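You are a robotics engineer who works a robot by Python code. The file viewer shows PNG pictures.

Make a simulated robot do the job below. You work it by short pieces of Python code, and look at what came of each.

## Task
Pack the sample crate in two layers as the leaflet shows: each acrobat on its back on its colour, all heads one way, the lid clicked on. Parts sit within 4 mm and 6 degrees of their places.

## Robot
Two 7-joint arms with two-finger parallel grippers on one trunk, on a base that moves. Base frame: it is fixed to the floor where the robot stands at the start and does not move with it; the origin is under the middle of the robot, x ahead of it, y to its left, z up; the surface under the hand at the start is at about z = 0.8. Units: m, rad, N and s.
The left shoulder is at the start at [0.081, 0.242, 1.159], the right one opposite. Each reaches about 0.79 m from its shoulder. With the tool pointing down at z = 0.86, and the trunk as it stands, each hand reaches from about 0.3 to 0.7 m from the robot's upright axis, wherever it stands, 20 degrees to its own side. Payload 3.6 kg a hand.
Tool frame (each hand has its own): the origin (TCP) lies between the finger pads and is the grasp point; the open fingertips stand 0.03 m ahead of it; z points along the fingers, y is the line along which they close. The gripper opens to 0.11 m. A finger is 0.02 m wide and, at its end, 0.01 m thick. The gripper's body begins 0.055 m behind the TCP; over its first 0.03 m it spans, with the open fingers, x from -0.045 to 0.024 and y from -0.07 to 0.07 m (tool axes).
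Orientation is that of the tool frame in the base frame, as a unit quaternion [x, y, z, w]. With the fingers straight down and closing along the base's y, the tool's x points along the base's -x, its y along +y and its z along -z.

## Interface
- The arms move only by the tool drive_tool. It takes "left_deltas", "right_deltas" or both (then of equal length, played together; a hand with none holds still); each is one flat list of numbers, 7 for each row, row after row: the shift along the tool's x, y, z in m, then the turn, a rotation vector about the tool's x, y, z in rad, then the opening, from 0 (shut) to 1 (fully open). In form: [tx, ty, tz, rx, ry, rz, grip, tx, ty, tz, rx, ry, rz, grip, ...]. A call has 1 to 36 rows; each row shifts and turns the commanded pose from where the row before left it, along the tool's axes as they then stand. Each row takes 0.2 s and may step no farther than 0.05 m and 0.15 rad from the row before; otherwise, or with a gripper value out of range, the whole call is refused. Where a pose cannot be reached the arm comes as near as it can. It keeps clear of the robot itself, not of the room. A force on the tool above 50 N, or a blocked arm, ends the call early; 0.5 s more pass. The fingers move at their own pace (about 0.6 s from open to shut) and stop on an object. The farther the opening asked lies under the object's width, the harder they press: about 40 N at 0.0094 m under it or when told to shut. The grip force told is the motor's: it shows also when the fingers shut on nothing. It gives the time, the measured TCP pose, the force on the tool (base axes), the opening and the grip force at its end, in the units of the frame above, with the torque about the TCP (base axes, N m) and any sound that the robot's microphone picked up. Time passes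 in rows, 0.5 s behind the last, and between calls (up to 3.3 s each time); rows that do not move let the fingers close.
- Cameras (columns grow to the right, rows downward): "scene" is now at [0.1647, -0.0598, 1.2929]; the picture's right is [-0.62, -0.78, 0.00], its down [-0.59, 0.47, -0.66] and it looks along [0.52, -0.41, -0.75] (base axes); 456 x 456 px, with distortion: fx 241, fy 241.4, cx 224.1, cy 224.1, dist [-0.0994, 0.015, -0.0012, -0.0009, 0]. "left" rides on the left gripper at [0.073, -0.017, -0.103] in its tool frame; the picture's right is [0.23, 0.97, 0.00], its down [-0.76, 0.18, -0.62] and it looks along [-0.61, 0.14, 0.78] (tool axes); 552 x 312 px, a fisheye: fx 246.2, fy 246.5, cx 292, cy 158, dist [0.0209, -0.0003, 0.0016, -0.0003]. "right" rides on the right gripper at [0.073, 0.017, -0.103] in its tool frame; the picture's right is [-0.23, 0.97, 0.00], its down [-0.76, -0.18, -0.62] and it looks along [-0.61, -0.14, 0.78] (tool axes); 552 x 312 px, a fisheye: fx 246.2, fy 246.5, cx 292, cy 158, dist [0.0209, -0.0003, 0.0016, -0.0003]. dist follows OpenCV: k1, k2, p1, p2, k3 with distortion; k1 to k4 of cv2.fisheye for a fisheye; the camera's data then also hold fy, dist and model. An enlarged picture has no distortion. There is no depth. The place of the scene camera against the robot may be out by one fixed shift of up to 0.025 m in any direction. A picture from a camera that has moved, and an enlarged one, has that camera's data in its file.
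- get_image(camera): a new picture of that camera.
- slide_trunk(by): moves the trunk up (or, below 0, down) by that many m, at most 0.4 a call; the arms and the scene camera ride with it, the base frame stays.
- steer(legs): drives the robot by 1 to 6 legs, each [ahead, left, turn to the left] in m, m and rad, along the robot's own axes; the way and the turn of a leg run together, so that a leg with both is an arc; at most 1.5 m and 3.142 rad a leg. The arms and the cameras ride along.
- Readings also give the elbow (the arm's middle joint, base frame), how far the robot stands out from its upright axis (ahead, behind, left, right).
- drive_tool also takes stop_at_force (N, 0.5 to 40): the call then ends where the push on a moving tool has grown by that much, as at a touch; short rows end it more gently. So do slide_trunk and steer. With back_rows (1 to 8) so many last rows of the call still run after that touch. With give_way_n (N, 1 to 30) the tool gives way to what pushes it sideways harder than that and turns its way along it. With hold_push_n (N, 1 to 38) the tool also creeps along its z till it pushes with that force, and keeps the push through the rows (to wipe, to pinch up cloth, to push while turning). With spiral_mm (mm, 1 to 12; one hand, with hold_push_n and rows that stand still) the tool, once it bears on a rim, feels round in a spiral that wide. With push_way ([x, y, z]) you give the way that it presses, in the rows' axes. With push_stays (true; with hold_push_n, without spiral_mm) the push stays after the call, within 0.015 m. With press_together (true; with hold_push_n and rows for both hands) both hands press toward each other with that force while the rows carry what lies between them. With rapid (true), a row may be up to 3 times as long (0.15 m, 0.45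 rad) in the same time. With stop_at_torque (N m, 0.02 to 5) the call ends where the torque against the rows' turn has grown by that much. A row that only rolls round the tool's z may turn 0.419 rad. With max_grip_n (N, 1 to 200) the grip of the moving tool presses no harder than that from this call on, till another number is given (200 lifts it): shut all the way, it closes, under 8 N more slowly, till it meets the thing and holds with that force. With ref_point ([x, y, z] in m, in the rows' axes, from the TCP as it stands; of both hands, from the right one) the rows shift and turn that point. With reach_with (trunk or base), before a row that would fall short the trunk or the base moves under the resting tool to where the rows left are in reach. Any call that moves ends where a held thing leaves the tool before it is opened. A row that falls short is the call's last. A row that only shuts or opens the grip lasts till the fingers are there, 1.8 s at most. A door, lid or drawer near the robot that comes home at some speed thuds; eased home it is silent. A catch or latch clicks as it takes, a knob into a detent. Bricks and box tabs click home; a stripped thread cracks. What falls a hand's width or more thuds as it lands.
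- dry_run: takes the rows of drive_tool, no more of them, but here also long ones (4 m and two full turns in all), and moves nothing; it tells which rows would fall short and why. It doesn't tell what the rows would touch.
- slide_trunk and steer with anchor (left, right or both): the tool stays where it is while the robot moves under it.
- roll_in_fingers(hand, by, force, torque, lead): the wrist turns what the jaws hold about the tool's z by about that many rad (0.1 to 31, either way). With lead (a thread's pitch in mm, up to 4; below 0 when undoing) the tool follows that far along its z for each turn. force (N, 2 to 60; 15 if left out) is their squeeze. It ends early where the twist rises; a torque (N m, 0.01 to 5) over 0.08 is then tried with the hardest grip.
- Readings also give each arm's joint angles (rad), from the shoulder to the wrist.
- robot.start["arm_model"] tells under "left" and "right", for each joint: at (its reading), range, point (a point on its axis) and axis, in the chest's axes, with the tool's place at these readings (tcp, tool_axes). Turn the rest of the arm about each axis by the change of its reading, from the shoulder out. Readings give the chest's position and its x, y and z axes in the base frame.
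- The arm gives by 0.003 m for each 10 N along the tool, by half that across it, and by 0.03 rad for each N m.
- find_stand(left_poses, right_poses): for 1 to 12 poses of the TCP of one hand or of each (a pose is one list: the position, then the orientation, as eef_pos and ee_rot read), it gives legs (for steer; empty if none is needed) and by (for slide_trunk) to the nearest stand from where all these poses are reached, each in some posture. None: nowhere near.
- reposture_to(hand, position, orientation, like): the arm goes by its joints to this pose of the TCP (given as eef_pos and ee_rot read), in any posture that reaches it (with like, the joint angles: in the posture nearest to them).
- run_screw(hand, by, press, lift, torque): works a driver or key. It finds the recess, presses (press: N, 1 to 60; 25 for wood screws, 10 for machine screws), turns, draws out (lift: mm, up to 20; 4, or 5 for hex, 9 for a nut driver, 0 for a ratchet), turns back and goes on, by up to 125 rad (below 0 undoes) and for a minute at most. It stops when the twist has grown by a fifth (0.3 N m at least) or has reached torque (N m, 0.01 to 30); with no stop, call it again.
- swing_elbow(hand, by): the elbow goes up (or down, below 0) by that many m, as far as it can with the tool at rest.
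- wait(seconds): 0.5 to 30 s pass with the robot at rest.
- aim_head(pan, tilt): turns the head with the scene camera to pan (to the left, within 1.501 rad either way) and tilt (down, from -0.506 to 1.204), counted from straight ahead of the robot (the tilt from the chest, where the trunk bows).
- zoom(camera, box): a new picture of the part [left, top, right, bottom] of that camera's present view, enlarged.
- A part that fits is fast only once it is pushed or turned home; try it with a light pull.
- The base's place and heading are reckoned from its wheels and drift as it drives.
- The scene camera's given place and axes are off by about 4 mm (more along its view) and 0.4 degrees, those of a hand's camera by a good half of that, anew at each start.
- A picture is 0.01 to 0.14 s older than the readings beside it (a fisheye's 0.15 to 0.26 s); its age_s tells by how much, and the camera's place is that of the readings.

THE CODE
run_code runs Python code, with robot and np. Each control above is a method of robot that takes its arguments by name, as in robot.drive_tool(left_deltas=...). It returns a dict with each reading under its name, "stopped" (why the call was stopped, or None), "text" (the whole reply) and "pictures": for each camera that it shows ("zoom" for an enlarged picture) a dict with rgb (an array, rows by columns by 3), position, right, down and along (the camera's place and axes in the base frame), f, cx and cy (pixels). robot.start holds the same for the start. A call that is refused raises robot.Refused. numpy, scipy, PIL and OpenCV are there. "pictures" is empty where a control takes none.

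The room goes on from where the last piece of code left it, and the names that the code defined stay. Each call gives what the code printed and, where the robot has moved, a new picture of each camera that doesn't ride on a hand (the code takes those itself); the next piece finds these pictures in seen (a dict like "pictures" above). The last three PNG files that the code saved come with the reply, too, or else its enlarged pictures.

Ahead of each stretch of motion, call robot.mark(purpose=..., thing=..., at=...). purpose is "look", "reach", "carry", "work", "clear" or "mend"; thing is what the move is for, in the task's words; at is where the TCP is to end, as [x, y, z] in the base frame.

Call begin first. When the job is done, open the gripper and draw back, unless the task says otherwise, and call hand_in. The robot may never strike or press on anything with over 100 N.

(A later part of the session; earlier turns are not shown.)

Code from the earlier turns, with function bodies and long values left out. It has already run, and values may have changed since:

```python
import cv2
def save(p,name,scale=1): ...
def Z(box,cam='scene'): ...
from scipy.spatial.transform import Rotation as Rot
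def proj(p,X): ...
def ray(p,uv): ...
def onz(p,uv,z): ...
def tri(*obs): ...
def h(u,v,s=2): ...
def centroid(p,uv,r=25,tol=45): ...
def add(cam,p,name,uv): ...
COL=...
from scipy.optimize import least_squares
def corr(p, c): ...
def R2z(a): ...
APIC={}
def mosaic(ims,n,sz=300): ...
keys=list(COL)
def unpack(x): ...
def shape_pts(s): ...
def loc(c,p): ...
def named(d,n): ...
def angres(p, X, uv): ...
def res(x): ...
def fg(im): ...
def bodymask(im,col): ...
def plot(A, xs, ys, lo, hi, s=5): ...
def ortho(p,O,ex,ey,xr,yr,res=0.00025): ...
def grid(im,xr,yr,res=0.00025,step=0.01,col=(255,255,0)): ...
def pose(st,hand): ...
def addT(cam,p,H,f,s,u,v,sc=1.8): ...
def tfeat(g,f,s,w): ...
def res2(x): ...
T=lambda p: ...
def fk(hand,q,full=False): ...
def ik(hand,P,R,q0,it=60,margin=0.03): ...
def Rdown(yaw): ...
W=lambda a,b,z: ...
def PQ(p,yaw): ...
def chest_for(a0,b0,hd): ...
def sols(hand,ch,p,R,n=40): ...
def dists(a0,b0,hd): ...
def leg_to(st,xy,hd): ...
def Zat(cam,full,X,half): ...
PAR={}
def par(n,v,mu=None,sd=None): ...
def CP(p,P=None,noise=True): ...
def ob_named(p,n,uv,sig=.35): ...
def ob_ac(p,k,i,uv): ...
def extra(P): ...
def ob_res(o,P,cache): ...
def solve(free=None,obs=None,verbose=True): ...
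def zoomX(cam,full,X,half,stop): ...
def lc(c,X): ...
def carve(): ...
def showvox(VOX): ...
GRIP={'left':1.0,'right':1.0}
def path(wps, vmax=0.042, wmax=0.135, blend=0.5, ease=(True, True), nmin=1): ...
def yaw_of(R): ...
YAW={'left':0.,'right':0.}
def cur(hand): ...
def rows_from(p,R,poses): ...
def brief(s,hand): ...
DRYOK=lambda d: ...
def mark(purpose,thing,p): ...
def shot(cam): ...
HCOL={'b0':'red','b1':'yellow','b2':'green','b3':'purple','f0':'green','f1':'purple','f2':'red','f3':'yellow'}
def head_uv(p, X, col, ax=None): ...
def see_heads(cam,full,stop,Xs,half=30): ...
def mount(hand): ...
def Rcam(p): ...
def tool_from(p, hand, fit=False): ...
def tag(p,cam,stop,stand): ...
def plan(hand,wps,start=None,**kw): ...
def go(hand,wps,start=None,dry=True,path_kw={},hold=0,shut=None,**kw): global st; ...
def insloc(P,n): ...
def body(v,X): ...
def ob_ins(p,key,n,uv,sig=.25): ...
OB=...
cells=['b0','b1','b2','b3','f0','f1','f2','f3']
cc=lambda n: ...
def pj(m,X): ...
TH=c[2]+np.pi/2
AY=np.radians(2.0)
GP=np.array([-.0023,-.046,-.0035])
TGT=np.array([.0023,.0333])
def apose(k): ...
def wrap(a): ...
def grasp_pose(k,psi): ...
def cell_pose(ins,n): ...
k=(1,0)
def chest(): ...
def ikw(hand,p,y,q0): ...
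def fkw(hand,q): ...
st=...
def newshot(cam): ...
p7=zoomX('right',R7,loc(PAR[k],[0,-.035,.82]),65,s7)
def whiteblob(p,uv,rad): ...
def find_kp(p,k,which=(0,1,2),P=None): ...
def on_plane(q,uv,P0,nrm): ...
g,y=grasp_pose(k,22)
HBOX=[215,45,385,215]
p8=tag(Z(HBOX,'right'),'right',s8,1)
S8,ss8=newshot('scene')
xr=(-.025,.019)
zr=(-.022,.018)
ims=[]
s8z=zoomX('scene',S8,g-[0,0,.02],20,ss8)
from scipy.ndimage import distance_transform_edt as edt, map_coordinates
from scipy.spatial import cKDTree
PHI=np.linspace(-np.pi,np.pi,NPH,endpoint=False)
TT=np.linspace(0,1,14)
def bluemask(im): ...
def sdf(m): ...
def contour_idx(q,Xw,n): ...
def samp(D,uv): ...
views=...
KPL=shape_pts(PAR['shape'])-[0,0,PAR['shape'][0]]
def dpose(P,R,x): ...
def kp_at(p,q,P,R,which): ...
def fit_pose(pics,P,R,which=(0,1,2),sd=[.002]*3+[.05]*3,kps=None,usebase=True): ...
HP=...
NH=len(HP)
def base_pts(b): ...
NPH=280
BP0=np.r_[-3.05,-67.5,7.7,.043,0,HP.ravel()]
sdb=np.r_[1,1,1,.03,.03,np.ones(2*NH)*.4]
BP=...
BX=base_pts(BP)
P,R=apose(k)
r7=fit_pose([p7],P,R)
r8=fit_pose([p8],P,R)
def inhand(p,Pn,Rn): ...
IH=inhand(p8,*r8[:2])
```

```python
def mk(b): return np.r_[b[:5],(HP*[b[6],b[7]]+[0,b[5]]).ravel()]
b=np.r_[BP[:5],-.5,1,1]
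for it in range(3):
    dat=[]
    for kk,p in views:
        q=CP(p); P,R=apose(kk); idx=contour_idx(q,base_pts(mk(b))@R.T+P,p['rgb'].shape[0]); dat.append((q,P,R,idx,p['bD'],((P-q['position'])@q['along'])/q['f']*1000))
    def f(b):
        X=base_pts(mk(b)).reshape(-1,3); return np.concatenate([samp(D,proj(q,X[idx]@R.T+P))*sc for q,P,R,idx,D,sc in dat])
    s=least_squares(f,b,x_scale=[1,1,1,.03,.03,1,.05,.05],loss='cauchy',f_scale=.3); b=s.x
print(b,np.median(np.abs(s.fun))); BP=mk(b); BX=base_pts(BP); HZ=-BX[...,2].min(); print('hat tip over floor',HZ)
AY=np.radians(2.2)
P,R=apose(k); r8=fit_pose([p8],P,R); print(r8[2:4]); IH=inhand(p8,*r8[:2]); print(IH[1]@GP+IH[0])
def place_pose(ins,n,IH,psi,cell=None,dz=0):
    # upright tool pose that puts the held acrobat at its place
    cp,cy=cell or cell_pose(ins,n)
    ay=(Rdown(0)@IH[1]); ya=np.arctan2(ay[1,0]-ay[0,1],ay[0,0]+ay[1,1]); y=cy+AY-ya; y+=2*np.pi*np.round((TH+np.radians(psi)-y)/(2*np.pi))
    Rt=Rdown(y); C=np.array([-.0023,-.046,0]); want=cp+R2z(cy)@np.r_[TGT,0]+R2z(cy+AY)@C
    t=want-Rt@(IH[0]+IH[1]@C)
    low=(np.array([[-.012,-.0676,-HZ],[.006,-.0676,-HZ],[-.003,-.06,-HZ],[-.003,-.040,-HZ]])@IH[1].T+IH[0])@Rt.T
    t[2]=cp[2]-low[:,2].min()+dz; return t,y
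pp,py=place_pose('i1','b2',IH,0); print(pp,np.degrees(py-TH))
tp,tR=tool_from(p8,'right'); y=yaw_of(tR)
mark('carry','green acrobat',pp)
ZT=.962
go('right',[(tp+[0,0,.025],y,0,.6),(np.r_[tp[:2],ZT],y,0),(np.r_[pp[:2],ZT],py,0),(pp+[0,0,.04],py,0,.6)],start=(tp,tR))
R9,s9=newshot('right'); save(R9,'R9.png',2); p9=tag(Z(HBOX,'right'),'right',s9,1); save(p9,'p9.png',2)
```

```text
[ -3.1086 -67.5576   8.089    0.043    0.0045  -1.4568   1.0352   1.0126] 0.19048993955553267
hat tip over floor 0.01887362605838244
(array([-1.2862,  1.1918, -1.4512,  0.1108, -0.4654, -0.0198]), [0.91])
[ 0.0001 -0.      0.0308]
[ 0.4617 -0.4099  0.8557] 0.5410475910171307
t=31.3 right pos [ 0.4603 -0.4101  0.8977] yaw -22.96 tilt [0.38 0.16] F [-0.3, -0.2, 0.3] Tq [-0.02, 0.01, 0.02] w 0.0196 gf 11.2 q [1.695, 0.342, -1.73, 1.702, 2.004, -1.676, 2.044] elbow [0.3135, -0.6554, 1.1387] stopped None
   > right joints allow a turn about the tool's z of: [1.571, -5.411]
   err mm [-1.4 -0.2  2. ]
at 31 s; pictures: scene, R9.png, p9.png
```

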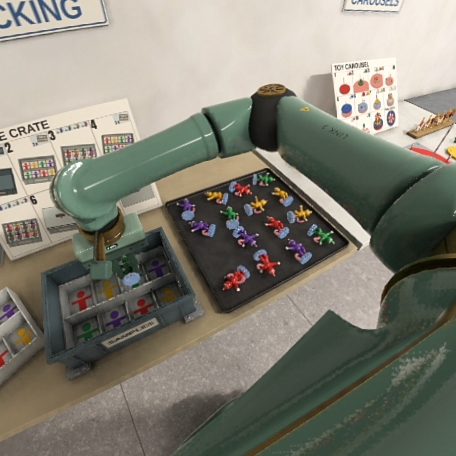

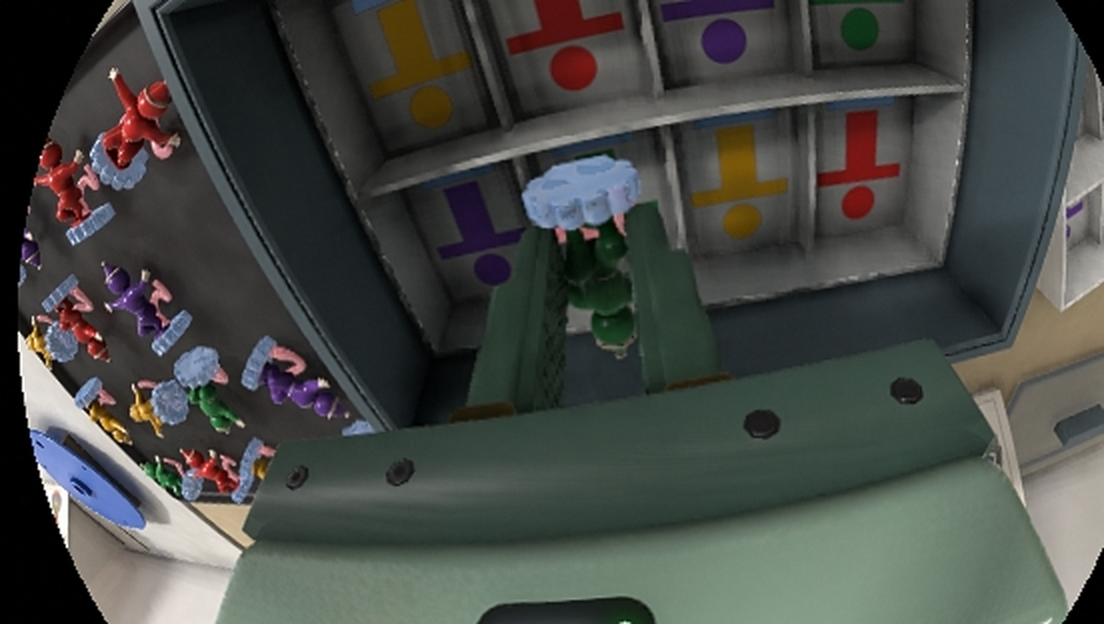

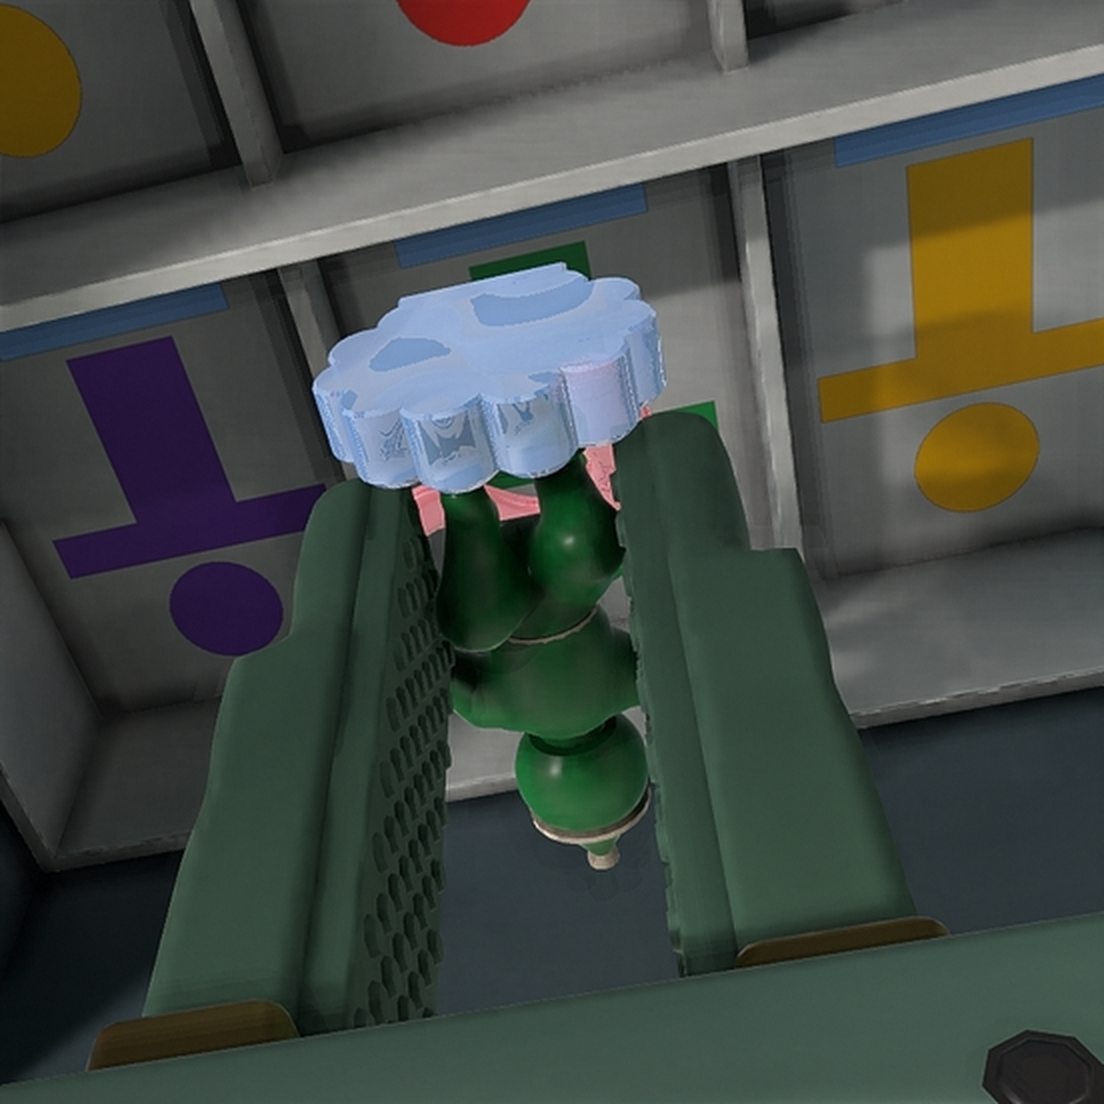

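```python
EMPTY={'i1':list(cells)}
def localize(full,stop,ins,skip=(),half=34,land=()):
    cam=full['cam']; n0=len(OB); Xs={n:body(PAR[ins],insloc(PAR,'hd_'+n)) for n in EMPTY[ins] if n not in skip}
    hs=see_heads(cam,full,stop,Xs,half=half)
    for n,(p,uv,a) in hs.items():
        if 238<a<272: ob_ins(p,ins,'hd_'+n,uv,.2)
    for j in land:
        X=apose(j); Xc=X[0]+X[1]@[0,-.02,0]; u=proj(CP(full),Xc); H_,W_=full['rgb'].shape[:2]
        if not(20<u[0]<W_-20 and 10<u[1]<H_-10): continue
        p=zoomX(cam,full,Xc,int(np.clip(.04/np.linalg.norm(Xc-full['position'])*245,18,70)),stop)
        for i,uv in kp_at(p,CP(p),X[0],X[1],(0,1,2)).items(): ob_ac(p,j,i,uv)
    new=OB[n0:]
    if new:
        solve(free=[full['stop']],obs=new,verbose=False); c_={}; r=np.array([ob_res(o,PAR,c_)*o[4] for o in new])
        bad=[o for o,e in zip(new,r) if np.abs(e).max()>1.3]
        for o in bad: OB[:]=[x for x in OB if x is not o]
        if bad and len(bad)<len(new): solve(free=[full['stop']],obs=[o for o in new if not any(o is x for x in bad)],verbose=False)
        print('landmarks',len(new),'dropped',len(bad),'rms',np.sqrt((r**2).mean()).round(2),'stop',(PAR[full['stop']]*1000).round(1))
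localize(R9,s9,'i1',skip=['b2'])
SD=solve()
for n in ['right','i1','crate',R9['stop']]: print(n,PAR[n],SD[n])
tp,tR=tool_from(p9,'right',True)
r9=fit_pose([p9],tp+tR@IH[0],tR@IH[1],which=(0,)); print(r9[2:4]); IH=inhand(p9,*r9[:2]); print(IH[1]@GP+IH[0]); save(r9[4][0],'fit.png',1.5)
pp,py=place_pose('i1','b2',IH,0); print(tp,pp,np.degrees(py-yaw_of(tR)),np.degrees(tR[:2,2]))
```

```text
b0 249 [-0.4 -0.3] | b1 249 [-0.  -0.2] | b3 244 [0.8 0.3] | f0 248 [-0.3 -1. ] | f1 248 [ 0.2 -0.9] | f2 248 [ 0.6 -0.7] | f3 248 [ 1.1 -0.3] | 
landmarks 7 dropped 0 rms 0.08 stop [ 0.5 -2.7  4.2  0.2 -0.  -1.5]
rms 0.56 outliers [(('right', 4), 'cr_scrR', [0.1, 1.6]), (('scene', 5), ((2, 1), 0), [-0.6, -1.4])]
right [ 0.0043 -0.0004  0.0004 -0.0032 -0.0008 -0.0003] [0.0014 0.0012 0.001  0.0002 0.0005 0.0008]
i1 [ 0.449  -0.3707  0.8432 -0.      0.     -1.9745] [0.0006 0.0005 0.0011 0.0005 0.0005 0.0019]
crate [ 0.4496 -0.3716 -1.9762  0.2611  0.1872  0.8901] [0.0005 0.0004 0.0012 0.0005 0.0004 0.001 ]
('right', 15) [ 0.0006 -0.0018  0.0019  0.0001 -0.0002 -0.0004] [0.0016 0.002  0.0019 0.0005 0.0005 0.0006]
(array([-0.0371,  0.1175, -0.1544,  0.0362, -0.6326,  0.1174]), [0.92])
[-0.     -0.0001  0.031 ]
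[ 0.4602 -0.4107  0.8989] [ 0.462  -0.4101  0.855 ] 0.12576846750336299 [0.2757 0.1897]
at 31 s; pictures: fit.png
```

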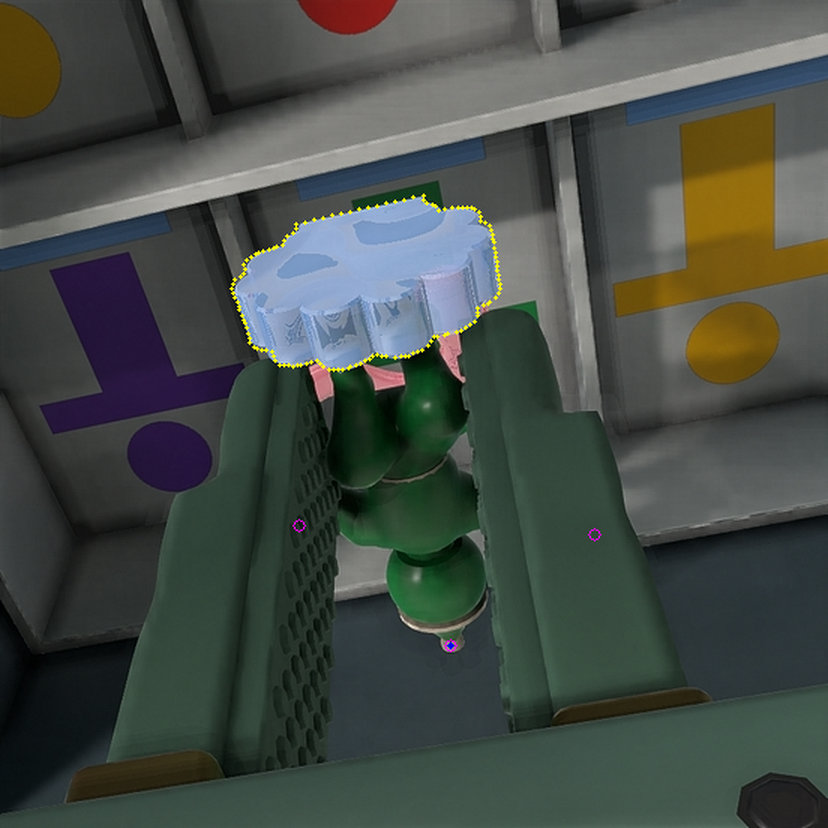

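```python
mark('carry','green acrobat',pp)
go('right',[(pp+[0,0,.034],py,0,.25),(pp+[0,0,-.003],py,0,.25)],start=(tp,tR),stop_at_force=2.5)
R10,s10=newshot('right'); localize(R10,s10,'i1',skip=['b2'],half=42)
p10=tag(Z(HBOX,'right'),'right',s10,1); tp,tR=tool_from(p10,'right',True); print(tp-pp)
r10=fit_pose([p10],tp+tR@IH[0],tR@IH[1],which=(0,)); print(r10[2:4]); save(r10[4][0],'fit.png',2)
def in_cell(ins,n,P,R):
    cp,cy=cell_pose(ins,n); Rc_=R2z(cy); C=np.array([-.0023,-.034,0]); want=np.r_[TGT,HZ]+R2z(AY)@C
    return ((Rc_.T@(P+R@C-cp)-want)*1000).round(1),np.degrees(Rot.from_matrix((Rc_@R2z(AY)).T@R).as_rotvec()).round(1)
print(in_cell('i1','b2',*r10[:2]))
```

```text
t=34.0 right pos [ 0.4627 -0.4087  0.8531] yaw -22.84 tilt [0. 0.] F [-0.2, 1.3, 1.5] Tq [0.05, -0.01, -0.02] w 0.0196 gf 12.0 q [1.604, 0.318, -1.756, 1.641, 1.901, -1.62, 2.002] elbow [0.3144, -0.6464, 1.1098] stopped stopped in row 6 (right hand): the force on the tool changed by as much as was asked; the commanded pose now lies on the row's line, as far along as the tool got
   > right joints allow a turn about the tool's z of: [1.047, -5.236]
   > stopped in row 6 (right hand): the force on the tool changed by as much as was asked; the commanded pose now lies on the row's line, as far along as the tool got
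b0 250 [-0.8  0.8] | b1 250 [-0.8  1. ] | b3 204 [-2.3  0.5] | f0 250 [-0.5  1. ] | f1 251 [-0.6  1.2] | f2 251 [-0.8  1.3] | f3 252 [-1.   1.4] | 
landmarks 6 dropped 0 rms 0.05 stop [-1.2  0.6 -2.5 -0.5  1.   0.5]
[ 0.0002 -0.0003 -0.0015]
(array([ 0.0363,  0.1185, -0.0721,  0.4544, -0.3213, -0.0271]), [0.52])
(array([ 0.4,  0.5, -1.4]), array([ 0.5, -1.5, -0. ]))
at 34 s; pictures: scene, fit.png
```

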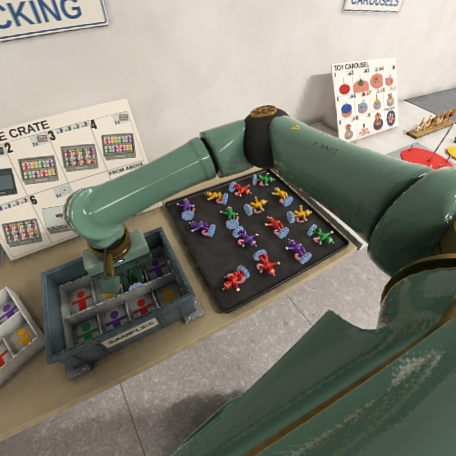

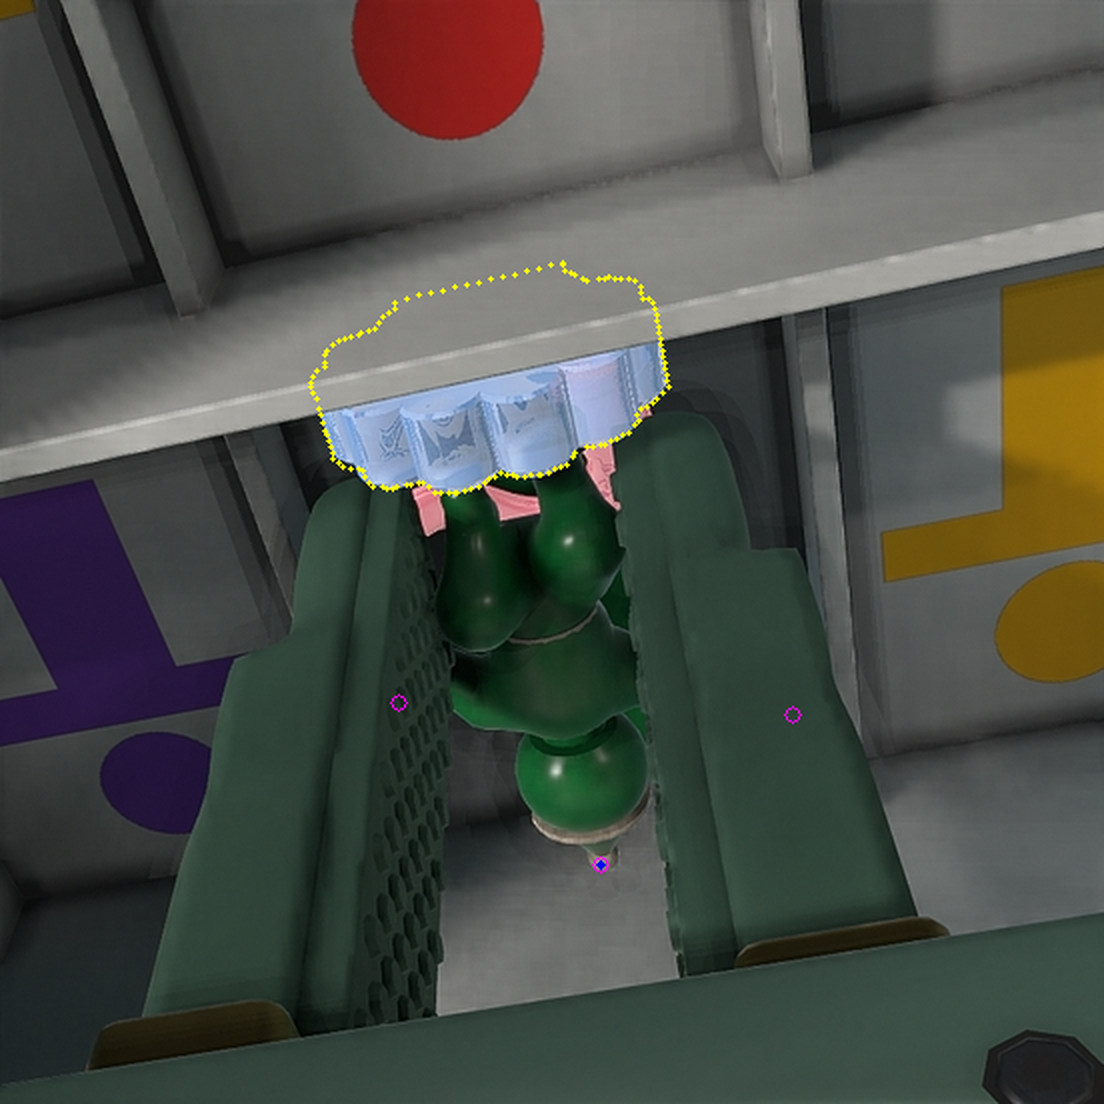

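```python
HZ=.0175; ZT=.955; OPEN_REL=.237; OPEN_PICK=.31
TRAY=[j for j in keys if j!=(1,0)]; PLACED={}; LAY={}
def apose(k):
    a=PAR[k]; return np.array([a[0],a[1],PAR['shape'][0]+(PAR['dz'+LAY[k]][0] if k in LAY else 0)]),R2z(a[2])
def ob_ac(p,k,i,uv):
    dz='dz'+LAY[k] if k in LAY else None
    OB.append((p,np.array(uv,float),lambda P:loc(P[k],shape_pts(P['shape'])[i])+[0,0,P[dz][0] if dz else 0],[k,'shape']+([dz] if dz else []),.35 if i==0 else .6,(k,i)))
def place_pose(ins,n,IH,psi,cell=None,dz=0):
    cp,cy=cell or cell_pose(ins,n)
    ay=(Rdown(0)@IH[1]); ya=np.arctan2(ay[1,0]-ay[0,1],ay[0,0]+ay[1,1]); y=cy+AY-ya; y+=2*np.pi*np.round((TH+np.radians(psi)-y)/(2*np.pi))
    Rt=Rdown(y); C=np.array([-.0023,-.046,0]); want=cp+R2z(cy)@np.r_[TGT,0]+R2z(cy+AY)@C
    t=want-Rt@(IH[0]+IH[1]@C); t[2]=cp[2]+HZ-(Rt@(IH[0]+IH[1]@[-.003,-.05,0]))[2]+dz; return t,y
def record(ins,n,P,R):
    key='p_'+ins+n; par(key,[P[0],P[1],np.arctan2(R[1,0],R[0,0])],None,[.003,.003,.06]); LAY[key]=ins; PLACED[ins,n]=key; EMPTY[ins].remove(n)
    if 'dz'+ins not in PAR: par('dz'+ins,[cell_pose(ins,n)[0][2]+HZ-PAR['shape'][0]],None,[.001])
def drive(hand,rows,yaw,**kw):
    global st
    d=robot.dry_run(**{hand+'_deltas':rows})
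    if not DRYOK(d): raise RuntimeError('dry run: '+d['text'])
    st=robot.drive_tool(**{hand+'_deltas':rows},**kw); GRIP[hand]=rows[-1]; YAW[hand]=yaw; brief(st,hand); return st
def release_and_reach(prev,k,psi):
    # let go, rise out of the crate, then over to the next acrobat
    p,R=pose(st,'right'); y0=cur('right')[1]; g,y=grasp_pose(k,psi)
    GRIP['right']=OPEN_REL; top=np.r_[p[:2],ZT]; hp=g+[0,0,.036]
    rows,S=plan('right',[(p+[0,0,.03],y0,OPEN_REL,.5),(top,y0,OPEN_REL),(np.r_[g[:2],ZT-.01],y,OPEN_PICK),(hp,y,OPEN_PICK,.8)])
    d=robot.dry_run(right_deltas=rows)
    if not DRYOK(d): GRIP['right']=0; raise RuntimeError('dry run: '+d['text'])
    mark('clear',prev+' acrobat',p+[0,0,.0]); drive('right',[0,0,0,0,0,0,OPEN_REL],y0)
    mark('reach',COL[k]+' acrobat',g); drive('right',rows,y)
    assert not st['stopped']
def brief(s,hand):
    p,R=pose(s,hand)
    print(f"t={s['time_s']} {hand} {p} psi {np.degrees(wrap(yaw_of(R)-TH)):.1f} F {s[hand+'_wrist_force']} w {s[hand+'_grip_width']} gf {s[hand+'_grasp_force']} q {s[hand+'_joint angles']} elbow z {s[hand+'_elbow'][2]}")
    known=('time_s','left_','right_','trunk travel','robot x','stands out','chest ','head pan','left joints allow','right joints allow')
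    for l in s['text'].split('\n'):
        if l.strip() and not l.startswith(known): print('   >',l[:110])
record('i1','b2',*r10[:2])
release_and_reach('green',(0,2),3)
def check_crate(ins,names=None,show=True):
    S_,s_=newshot('scene'); localize(S_,s_,ins,half=20); ims=[]
    for (i2,n),key in PLACED.items():
        if i2!=ins or (names and n not in names): continue
        P,R=apose(key); p=zoomX('scene',S_,P+R@[0,-.03,0],26,s_)
        kp=kp_at(p,CP(p),P,R,(0,1,2)); r=fit_pose([p],P,R,sd=[.003,.003,.0005,.01,.01,.08],kps=[kp]); print(n,list(kp),r[3],in_cell(ins,n,*r[:2])); ims+=r[4]
    if show: save(mosaic(ims,min(4,len(ims)),456),'chk.png',1.5 if len(ims)<3 else 1)
check_crate('i1')
```

```text
t=34.3 right [ 0.4636 -0.4084  0.8518] psi 0.4 F [0.4, 0.4, -0.1] w 0.0256 gf 0.1 q [1.602, 0.316, -1.756, 1.637, 1.901, -1.618, 2.0] elbow z 1.1106
t=38.0 right [ 0.2109 -0.7111  0.888 ] psi 2.4 F [-0.1, 0.2, 0.8] w 0.0337 gf 0.2 q [1.677, 1.712, -1.824, 2.386, 1.819, -1.611, 1.309] elbow z 1.1495
b0 253 [1.2 0.6] | b1 253 [1.  0.5] | b3 248 [0.7 0.2] | f0 250 [1.  0.8] | f1 251 [0.8 0.8] | f2 254 [0.8 0.7] | f3 255 [0.7 0.6] | 
landmarks 7 dropped 0 rms 0.09 stop [ 0.2  0.5 -1.7  0.2  0.1  0.6]
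b2 [0, 1, 2] [0.43] (array([0.1, 0.2, 0.2]), array([ 0.7, -0.1, -0.4]))
at 38 s; pictures: scene, chk.png
```

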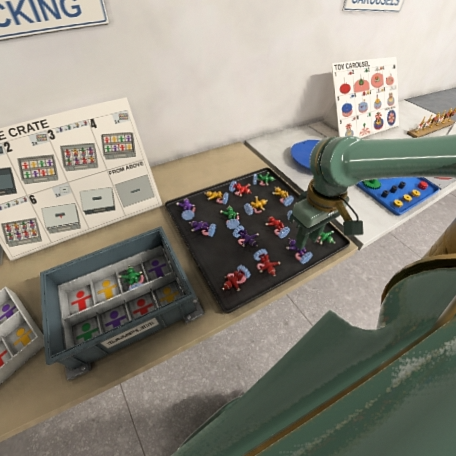

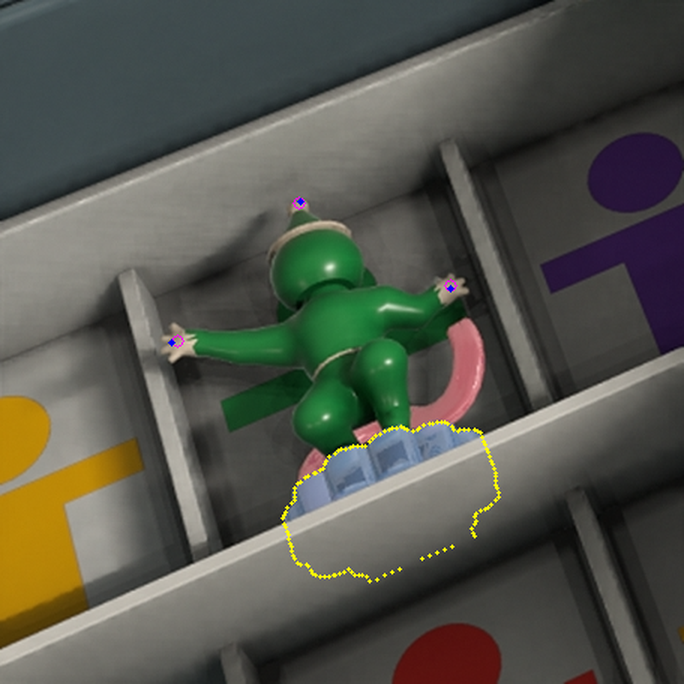

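```python
IMS=[]
def grasp(k,psi):
    global IH
    F,s=newshot('right'); n0=len(OB); P,R=apose(k)
    pk=zoomX('right',F,P+R@[0,-.035,-.003],65,s); kp=find_kp(pk,k)
    for i,uv in kp.items(): ob_ac(pk,k,i,uv)
    near=sorted([j for j in TRAY if j!=k],key=lambda j:np.linalg.norm(PAR[j][:2]-PAR[k][:2]))[:4]
    for j in near:
        Pj,Rj=apose(j); X=Pj+Rj@[0,-.025,0]; u=proj(CP(F),X)
        if not(50<u[0]<520 and 15<u[1]<200): continue
        p=zoomX('right',F,X,int(np.clip(.04/np.linalg.norm(X-F['position'])*245,18,70)),s)
        for i,uv in find_kp(p,j).items(): ob_ac(p,j,i,uv)
    if len(OB)>n0: solve(free=[F['stop']],obs=OB[n0:],verbose=False)
    r=fit_pose([pk],P,R,sd=[.0015,.0015,.0005,.008,.008,.04]); IMS.append(r[4][0])
    print('hover: kp',list(kp),'marks',len(OB)-n0,'stop',(PAR[F['stop']]*1000).round(1),'fit',r[2].round(1),r[3])
    assert r[3][0]>.45 and np.abs(r[2][:3]).max()<3,'poor fit'
    Pn,Rn=r[:2]; g=Pn+Rn@GP+[0,0,.03]; y=np.arctan2(Rn[1,0],Rn[0,0])-AY+np.pi/2; y+=np.pi*np.round((TH+np.radians(psi)-y)/np.pi)
    tp,tR=tool_from(pk,'right',True); print('  shift',((g-tp)*1000).round(1))
    mark('reach',COL[k]+' acrobat',g)
    assert go('right',[(g+[0,0,.02],y,OPEN_PICK,.4),(g,y,.29,.35)],start=(tp,tR),shut=0,max_grip_n=15,hold=1) and not st['stopped']
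    TRAY.remove(k)
    F,s=newshot('right'); p=tag(Z(HBOX,'right'),'right',s,1); tp,tR=tool_from(p,'right',True)
    IH=(Rdown(y).T@(Pn-g),Rdown(y).T@Rn)
    r=fit_pose([p],tp+tR@IH[0],tR@IH[1],which=(0,) if abs(wrap(y-np.pi/2-PAR[k][2]))<1 else (0,1,2)); IH=inhand(p,*r[:2]); IMS.append(r[4][0])
    print('held: fit',r[2].round(1),r[3],'grip point',((IH[1]@GP+IH[0])*1000).round(1))
    assert .0175<st['right_grip_width']<.022 and np.abs(r[2][3:]).max()<5,'odd grip'
    return tp,tR
def carry(k,ins,n,psi,start):
    tp,tR=start; y=cur('right')[1]; pp,py=place_pose(ins,n,IH,psi); assert HCOL[n]==COL[k]
    mark('carry',COL[k]+' acrobat',pp)
    assert go('right',[(tp+[0,0,.025],y,0,.6),(np.r_[tp[:2],ZT+.004],y,0),(np.r_[pp[:2],ZT+.007],py,0),(pp+[0,0,.04],py,0,.6)],start=(tp,tR)) and not st['stopped']
def aim(k,ins,n,psi):
    global IH
    F,s=newshot('right'); localize(F,s,ins,skip=[n],land=[v for (i2,m),v in PLACED.items() if i2==ins] if len(EMPTY[ins])<5 else ())
    p=tag(Z(HBOX,'right'),'right',s,1); tp,tR=tool_from(p,'right',True)
    r=fit_pose([p],tp+tR@IH[0],tR@IH[1],which=(0,) if abs(psi)<90 else (0,1,2),sd=[.0007]*3+[.03]*3); IH=inhand(p,*r[:2]); IMS.append(r[4][0])
    pp,py=place_pose(ins,n,IH,psi); print('over cell: fit',r[2].round(1),r[3],'shift',((pp-tp)*1000).round(1),round(np.degrees(wrap(py-yaw_of(tR))),1))
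    assert np.abs((pp-tp)[:2]).max()<.005 and np.abs(r[2][3:]).max()<4,'odd aim'
    return pp,py,(tp,tR)
def lower(k,ins,n,pp,py,start):
    mark('carry',COL[k]+' acrobat',pp)
    assert go('right',[(pp+[0,0,.034],py,0,.25),(pp+[0,0,-.002],py,0,.25)],start=start,stop_at_force=2.5)
    F,s=newshot('right'); localize(F,s,ins,skip=[n],half=42,land=[v for (i2,m),v in PLACED.items() if i2==ins] if len(EMPTY[ins])<5 else ())
    p=tag(Z(HBOX,'right'),'right',s,1); tp,tR=tool_from(p,'right',True)
    r=fit_pose([p],tp+tR@IH[0],tR@IH[1],sd=[.0005]*3+[.02]*3,kps=[{}]); IMS.append(r[4][0]); e=in_cell(ins,n,*r[:2]); print('down: fit',r[2].round(1),r[3],'in cell',e)
    assert np.abs(e[0]).max()<2.2 and np.abs(e[1]).max()<3.5,'not seated well'
    record(ins,n,*r[:2])
def show():
    if IMS: save(mosaic(IMS,min(len(IMS),3 if len(IMS)!=4 else 2),520),'cyc.png'); IMS.clear()
try:
    k=(0,2); s_=grasp(k,3); carry(k,'i1','f1',0,s_); A_=aim(k,'i1','f1',0)
finally: show()
```

```text
hover: kp [0, 2] marks 12 stop [-0.7  0.3 -0.1  0.2  0.9 -1.5] fit [-0.3  0.1 -0.1 -0.1  0.  -0.4] [0.93]
  shift [  0.7   1.4 -39.3]
t=40.8 right [ 0.2121 -0.7096  0.8483] psi 1.9 F [-0.4, -0.2, -0.1] w 0.0196 gf 11.7 q [1.597, 1.653, -1.895, 2.33, 1.66, -1.452, 1.292] elbow z 1.144
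   err mm [ 0.3  1.6 -2.4]
held: fit [-0.1 -1.   1.4  0.3 -0.1  0. ] [0.92] grip point [ 0.9  0.  28.6]
t=44.9 right [ 0.4127 -0.324   0.8892] psi -0.1 F [-0.6, -0.5, 0.0] w 0.0196 gf 12.1 q [1.677, 0.147, -1.756, 1.765, 1.976, -1.669, 2.311] elbow z 1.1333
   err mm [ 0.6  0.9 -1.9]
b0 246 [-0.3  0.9] | b3 197 [-1.8  1.9] | f0 247 [0.4 0.9] | f2 220 [-0.6  1.9] | f3 251 [0.3 2.2] | 
landmarks 3 dropped 0 rms 0.09 stop [-1.2 -0.7 -1.8 -1.   0.3 -0.9]
over cell: fit [-0.   0.1 -0.   0.  -0.8  0.2] [0.56] shift [  1.6   1.7 -40.2] -0.1
at 45 s; pictures: scene, cyc.png
```

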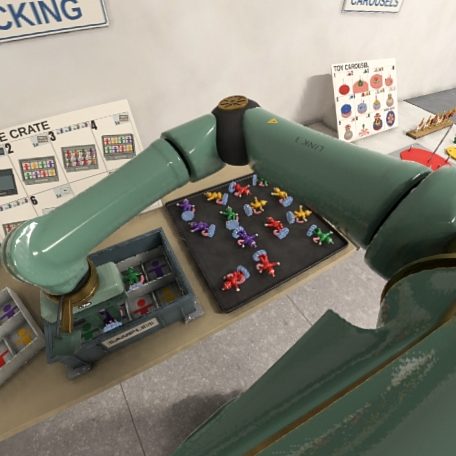

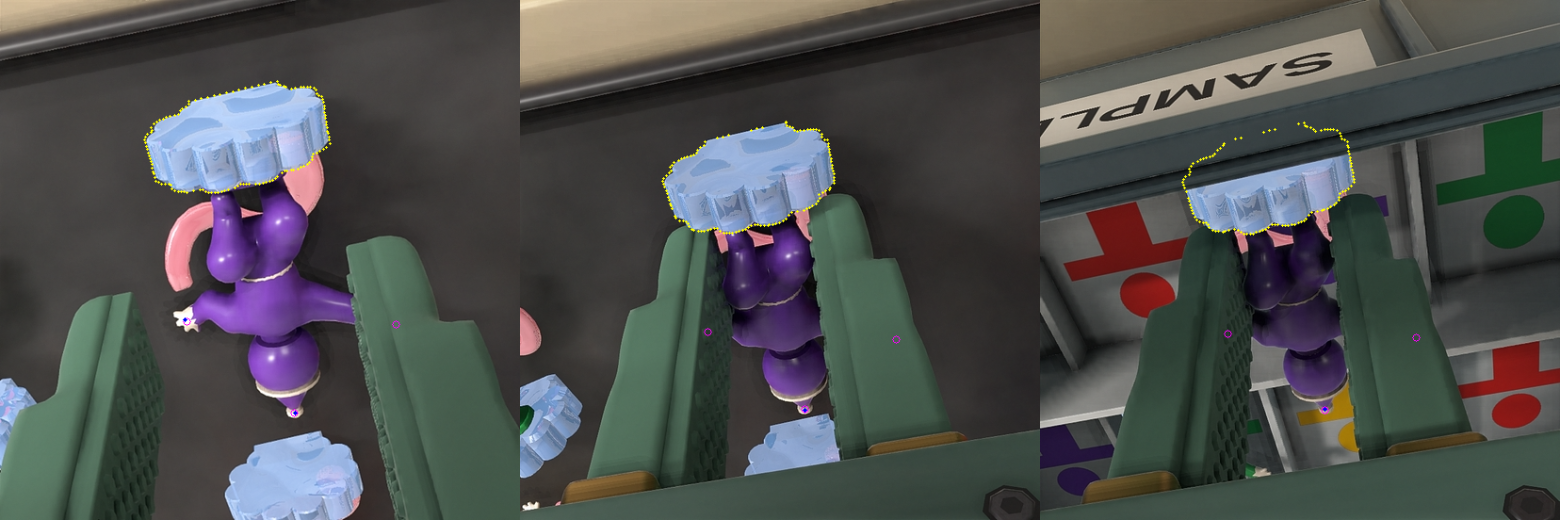

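```python
try:
    lower((0,2),'i1','f1',*A_); release_and_reach('purple',(1,2),6); check_crate('i1',['f1'])
finally: show()
```

```text
t=47.4 right [ 0.4119 -0.3231  0.8513] psi -0.1 F [-0.5, 0.6, 1.9] w 0.0196 gf 12.0 q [1.593, 0.138, -1.792, 1.721, 1.866, -1.618, 2.276] elbow z 1.1079
   > stopped in row 6 (right hand): the force on the tool changed by as much as was asked; the commanded pose now l
f0 256 [1.7 1.5] | f2 214 [ 0.  -0.3] | f3 260 [ 0.8 -0. ] | 
landmarks 2 dropped 0 rms 0.07 stop [ 0.5 -0.9 -0.5 -1.2 -0.4  1.3]
down: fit [ 0.   0.2  0.1 -0.1  0.   0. ] [0.0] in cell (array([0.6, 0.9, 0. ]), array([ 0.3, -0.7,  0.2]))
t=47.8 right [ 0.4128 -0.3241  0.8501] psi -0.1 F [-0.9, 0.3, 0.3] w 0.0266 gf 0.0 q [1.592, 0.136, -1.792, 1.717, 1.866, -1.618, 2.274] elbow z 1.1079
t=52.0 right [ 0.2923 -0.7459  0.8875] psi 6.2 F [-0.4, -1.1, 0.4] w 0.0358 gf 0.1 q [1.609, 1.477, -1.71, 2.07, 1.899, -1.595, 1.15] elbow z 1.1451
b0 253 [1.6 0.6] | b1 252 [1.4 0.5] | b3 248 [1.1 0.2] | f0 250 [1.4 0.8] | f2 255 [1.2 0.7] | f3 255 [1.1 0.5] | 
landmarks 6 dropped 0 rms 0.09 stop [-0.   0.9 -1.7  0.3  0.1  0.4]
f1 [1, 2] [0.0] (array([ 0.2,  0.8, -0. ]), array([-0. , -0. ,  0.1]))
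at 52 s; pictures: scene, chk.png, cyc.png
```

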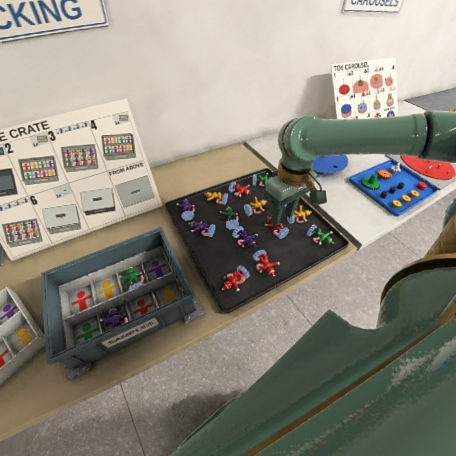

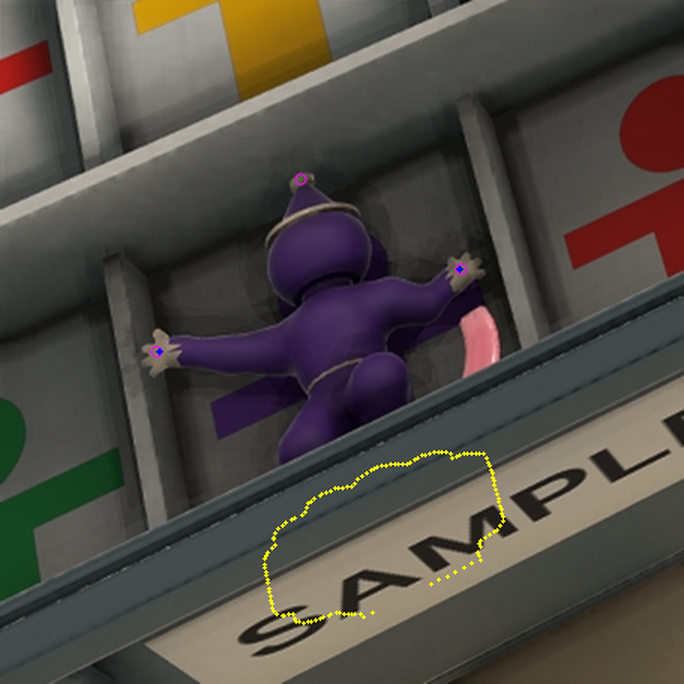

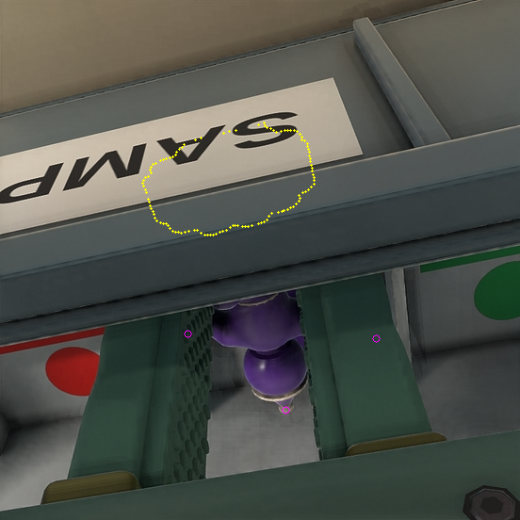

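```python
def cycle(k,psi,ins,n,psi2,nxt=None,npsi=None):
    try:
        s_=grasp(k,psi); carry(k,ins,n,psi2,s_); A_=aim(k,ins,n,psi2); lower(k,ins,n,*A_)
        if nxt is not None: release_and_reach(COL[k],nxt,npsi); check_crate(ins,[n])
    finally: show()
cycle((1,2),6,'i1','f2',0,(2,1),-20)
```

```text
hover: kp [0, 2] marks 7 stop [ 0.6  0.4  0.1  0.2 -0.3 -0.3] fit [-0.2  0.3 -0.2  0.   0.  -0.3] [0.94]
  shift [  0.4   0.4 -37.1]
t=54.7 right [ 0.2936 -0.7445  0.8495] psi 5.3 F [0.5, -0.4, 1.0] w 0.0196 gf 12.4 q [1.527, 1.433, -1.742, 2.025, 1.787, -1.473, 1.134] elbow z 1.1397
   err mm [ 1.1  2.3 -1.2]
held: fit [-0.1 -1.3 -0.1  0.3 -0.1  0.8] [0.92] grip point [ 1.3  0.1 30.2]
t=58.4 right [ 0.3901 -0.3792  0.8937] psi -0.8 F [0.1, 0.0, 0.0] w 0.0196 gf 11.8 q [1.691, 0.335, -1.77, 1.951, 1.95, -1.658, 2.316] elbow z 1.1374
   err mm [ 0.9 -0.1  1.1]
b0 245 [-1.4 -0.1] | b1 246 [-1.2  0.5] | f0 246 [-0.4 -0.1] | f3 244 [-0.4  1.7] | 
landmarks 4 dropped 0 rms 0.08 stop [-1.3  0.  -2.1 -0.5  0.7 -1.5]
over cell: fit [ 0.   0.3 -0.3  0.2 -0.3  0.3] [0.64] shift [ -0.3   1.2 -41.8] -0.3
t=61.0 right [ 0.3882 -0.3782  0.852 ] psi -1.2 F [-0.1, -0.3, -0.2] w 0.0196 gf 11.5 q [1.585, 0.326, -1.792, 1.913, 1.822, -1.63, 2.309] elbow z 1.1065
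   > stopped in row 6 (right hand): the force on the tool changed by as much as was asked; the commanded pose now l
f0 252 [0.7 1.2] | f3 189 [-1.5 -0.2] | 
landmarks 1 dropped 0 rms 0.04 stop [-0.1 -1.3 -0.1 -0.7  0.   0.4]
down: fit [ 0.1 -0.1 -0.  -0.  -0.   0.1] [0.0] in cell (array([ 0.7, -0.2, -0.2]), array([ 0.7, -0. , -0.1]))
t=61.6 right [ 0.3895 -0.3788  0.8527] psi -1.2 F [-0.6, 0.5, -0.1] w 0.0264 gf 0.1 q [1.583, 0.328, -1.792, 1.913, 1.822, -1.628, 2.306] elbow z 1.1065
t=65.3 right [ 0.4119 -0.6935  0.8859] psi -19.8 F [-0.6, -0.2, 0.8] w 0.0338 gf 0.1 q [1.63, 1.051, -1.695, 1.763, 1.958, -1.637, 1.737] elbow z 1.1388
b0 253 [1.4 0.6] | b1 253 [1.4 0.5] | b3 248 [1.1 0.3] | f0 249 [1.6 0.8] | f3 255 [1.1 0.6] | 
landmarks 5 dropped 0 rms 0.11 stop [ 0.   0.9 -1.6  0.3  0.2  0.3]
f2 [0, 1, 2] [0.0] (array([ 0.5, -0.5, -0.1]), array([-0.1,  0.1,  0.9]))
at 65 s; pictures: scene, chk.png, cyc.png
```

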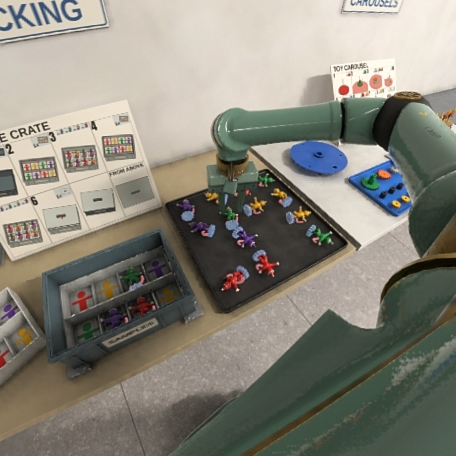

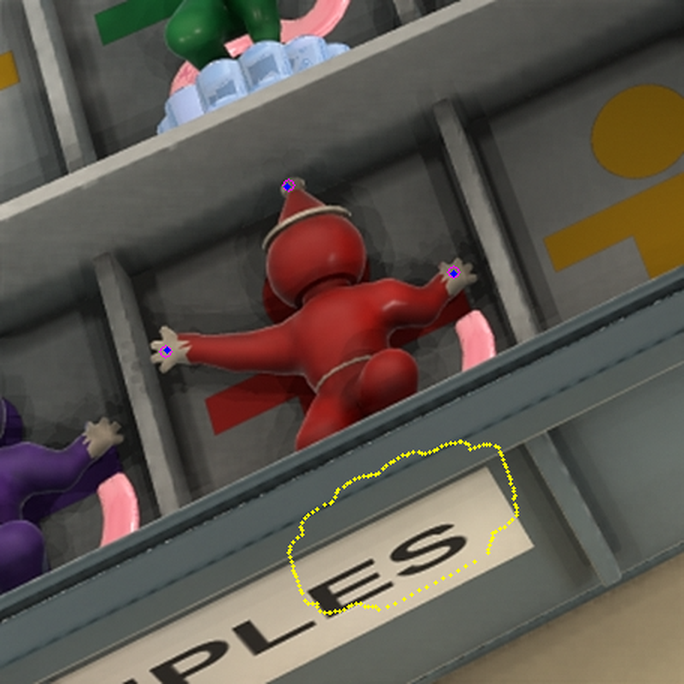

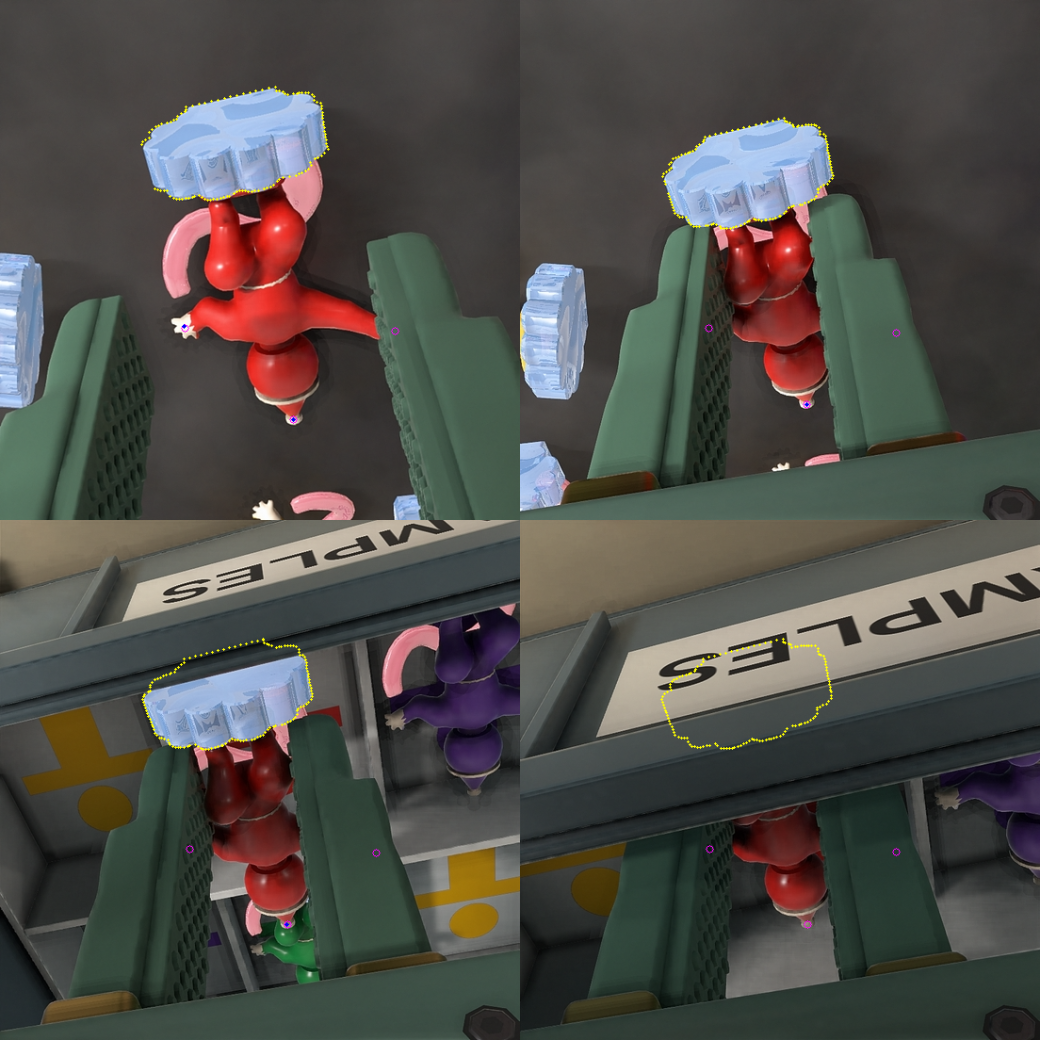

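```python
S_,s_=newshot('scene'); localize(S_,s_,'i1',half=20)
ims=[]
def creaminess(im):
    f=cv2.GaussianBlur(im,(0,0),1).astype(float)+1; return (f[...,0]-f[...,2])/f[...,0],(f[...,0]-f[...,1])/f[...,0]
for n in ['b2','f1','f2']:
    P,R=apose(PLACED['i1',n]); p=zoomX('scene',S_,P+R@[0,-.03,0],26,s_); a,b=creaminess(p['rgb'])
    for i in range(3):
        u=np.round(proj(CP(p),P+R@KPL[i])).astype(int); print(n,i,p['rgb'][u[1],u[0]],a[u[1],u[0]].round(2),b[u[1],u[0]].round(2),'bg',p['rgb'][u[1]-22,u[0]],a[u[1]-22,u[0]].round(2),b[u[1]-22,u[0]].round(2))
    ims.append(np.dstack([(a/.3).clip(0,1)*255,(b/.2).clip(0,1)*255,0*a]).astype(np.uint8))
for p in [p9,p10]:
    a,b=creaminess(p['rgb']); ims.append(np.dstack([(a/.3).clip(0,1)*255,(b/.2).clip(0,1)*255,0*a]).astype(np.uint8))
    print(p['rgb'][430,301],a[430,301],b[430,301],'bg',p['rgb'][330,480],a[330,480],b[330,480])
save(mosaic(ims,3,456),'cream.png')
```

```text
b0 253 [1.4 0.6] | b1 253 [1.4 0.5] | b3 247 [1.1 0.3] | f0 249 [1.6 0.8] | f3 255 [1.1 0.6] | 
landmarks 5 dropped 0 rms 0.1 stop [ 0.   0.9 -1.6  0.3  0.2  0.3]
b2 0 [140 127 108] 0.22 0.09 bg [111 111 104] 0.07 0.01
b2 1 [166 151 130] 0.22 0.1 bg [74 73 69] 0.08 0.03
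b2 2 [106  96  81] 0.22 0.09 bg [46 47 44] 0.04 -0.02
f1 0 [111 100  86] 0.22 0.09 bg [73 73 70] 0.04 0.0
f1 1 [141 128 108] 0.23 0.09 bg [24 24 22] 0.12 0.04
f1 2 [134 118 101] 0.24 0.11 bg [56 55 53] 0.06 0.0
f2 0 [104  93  80] 0.23 0.1 bg [75 75 71] 0.05 0.01
f2 1 [163 147 125] 0.23 0.09 bg [61 60 56] 0.08 0.02
f2 2 [131 117 100] 0.24 0.1 bg [43 41 40] 0.07 0.02
[148 136 119] 0.1891891891891892 0.07432432432432433 bg [91 96 95] -0.03260869565217391 -0.043478260869565216
[155 143 127] 0.17880794701986755 0.0728476821192053 bg [87 90 88] -0.011363636363636364 -0.03409090909090909
at 65 s; pictures: cream.png
```

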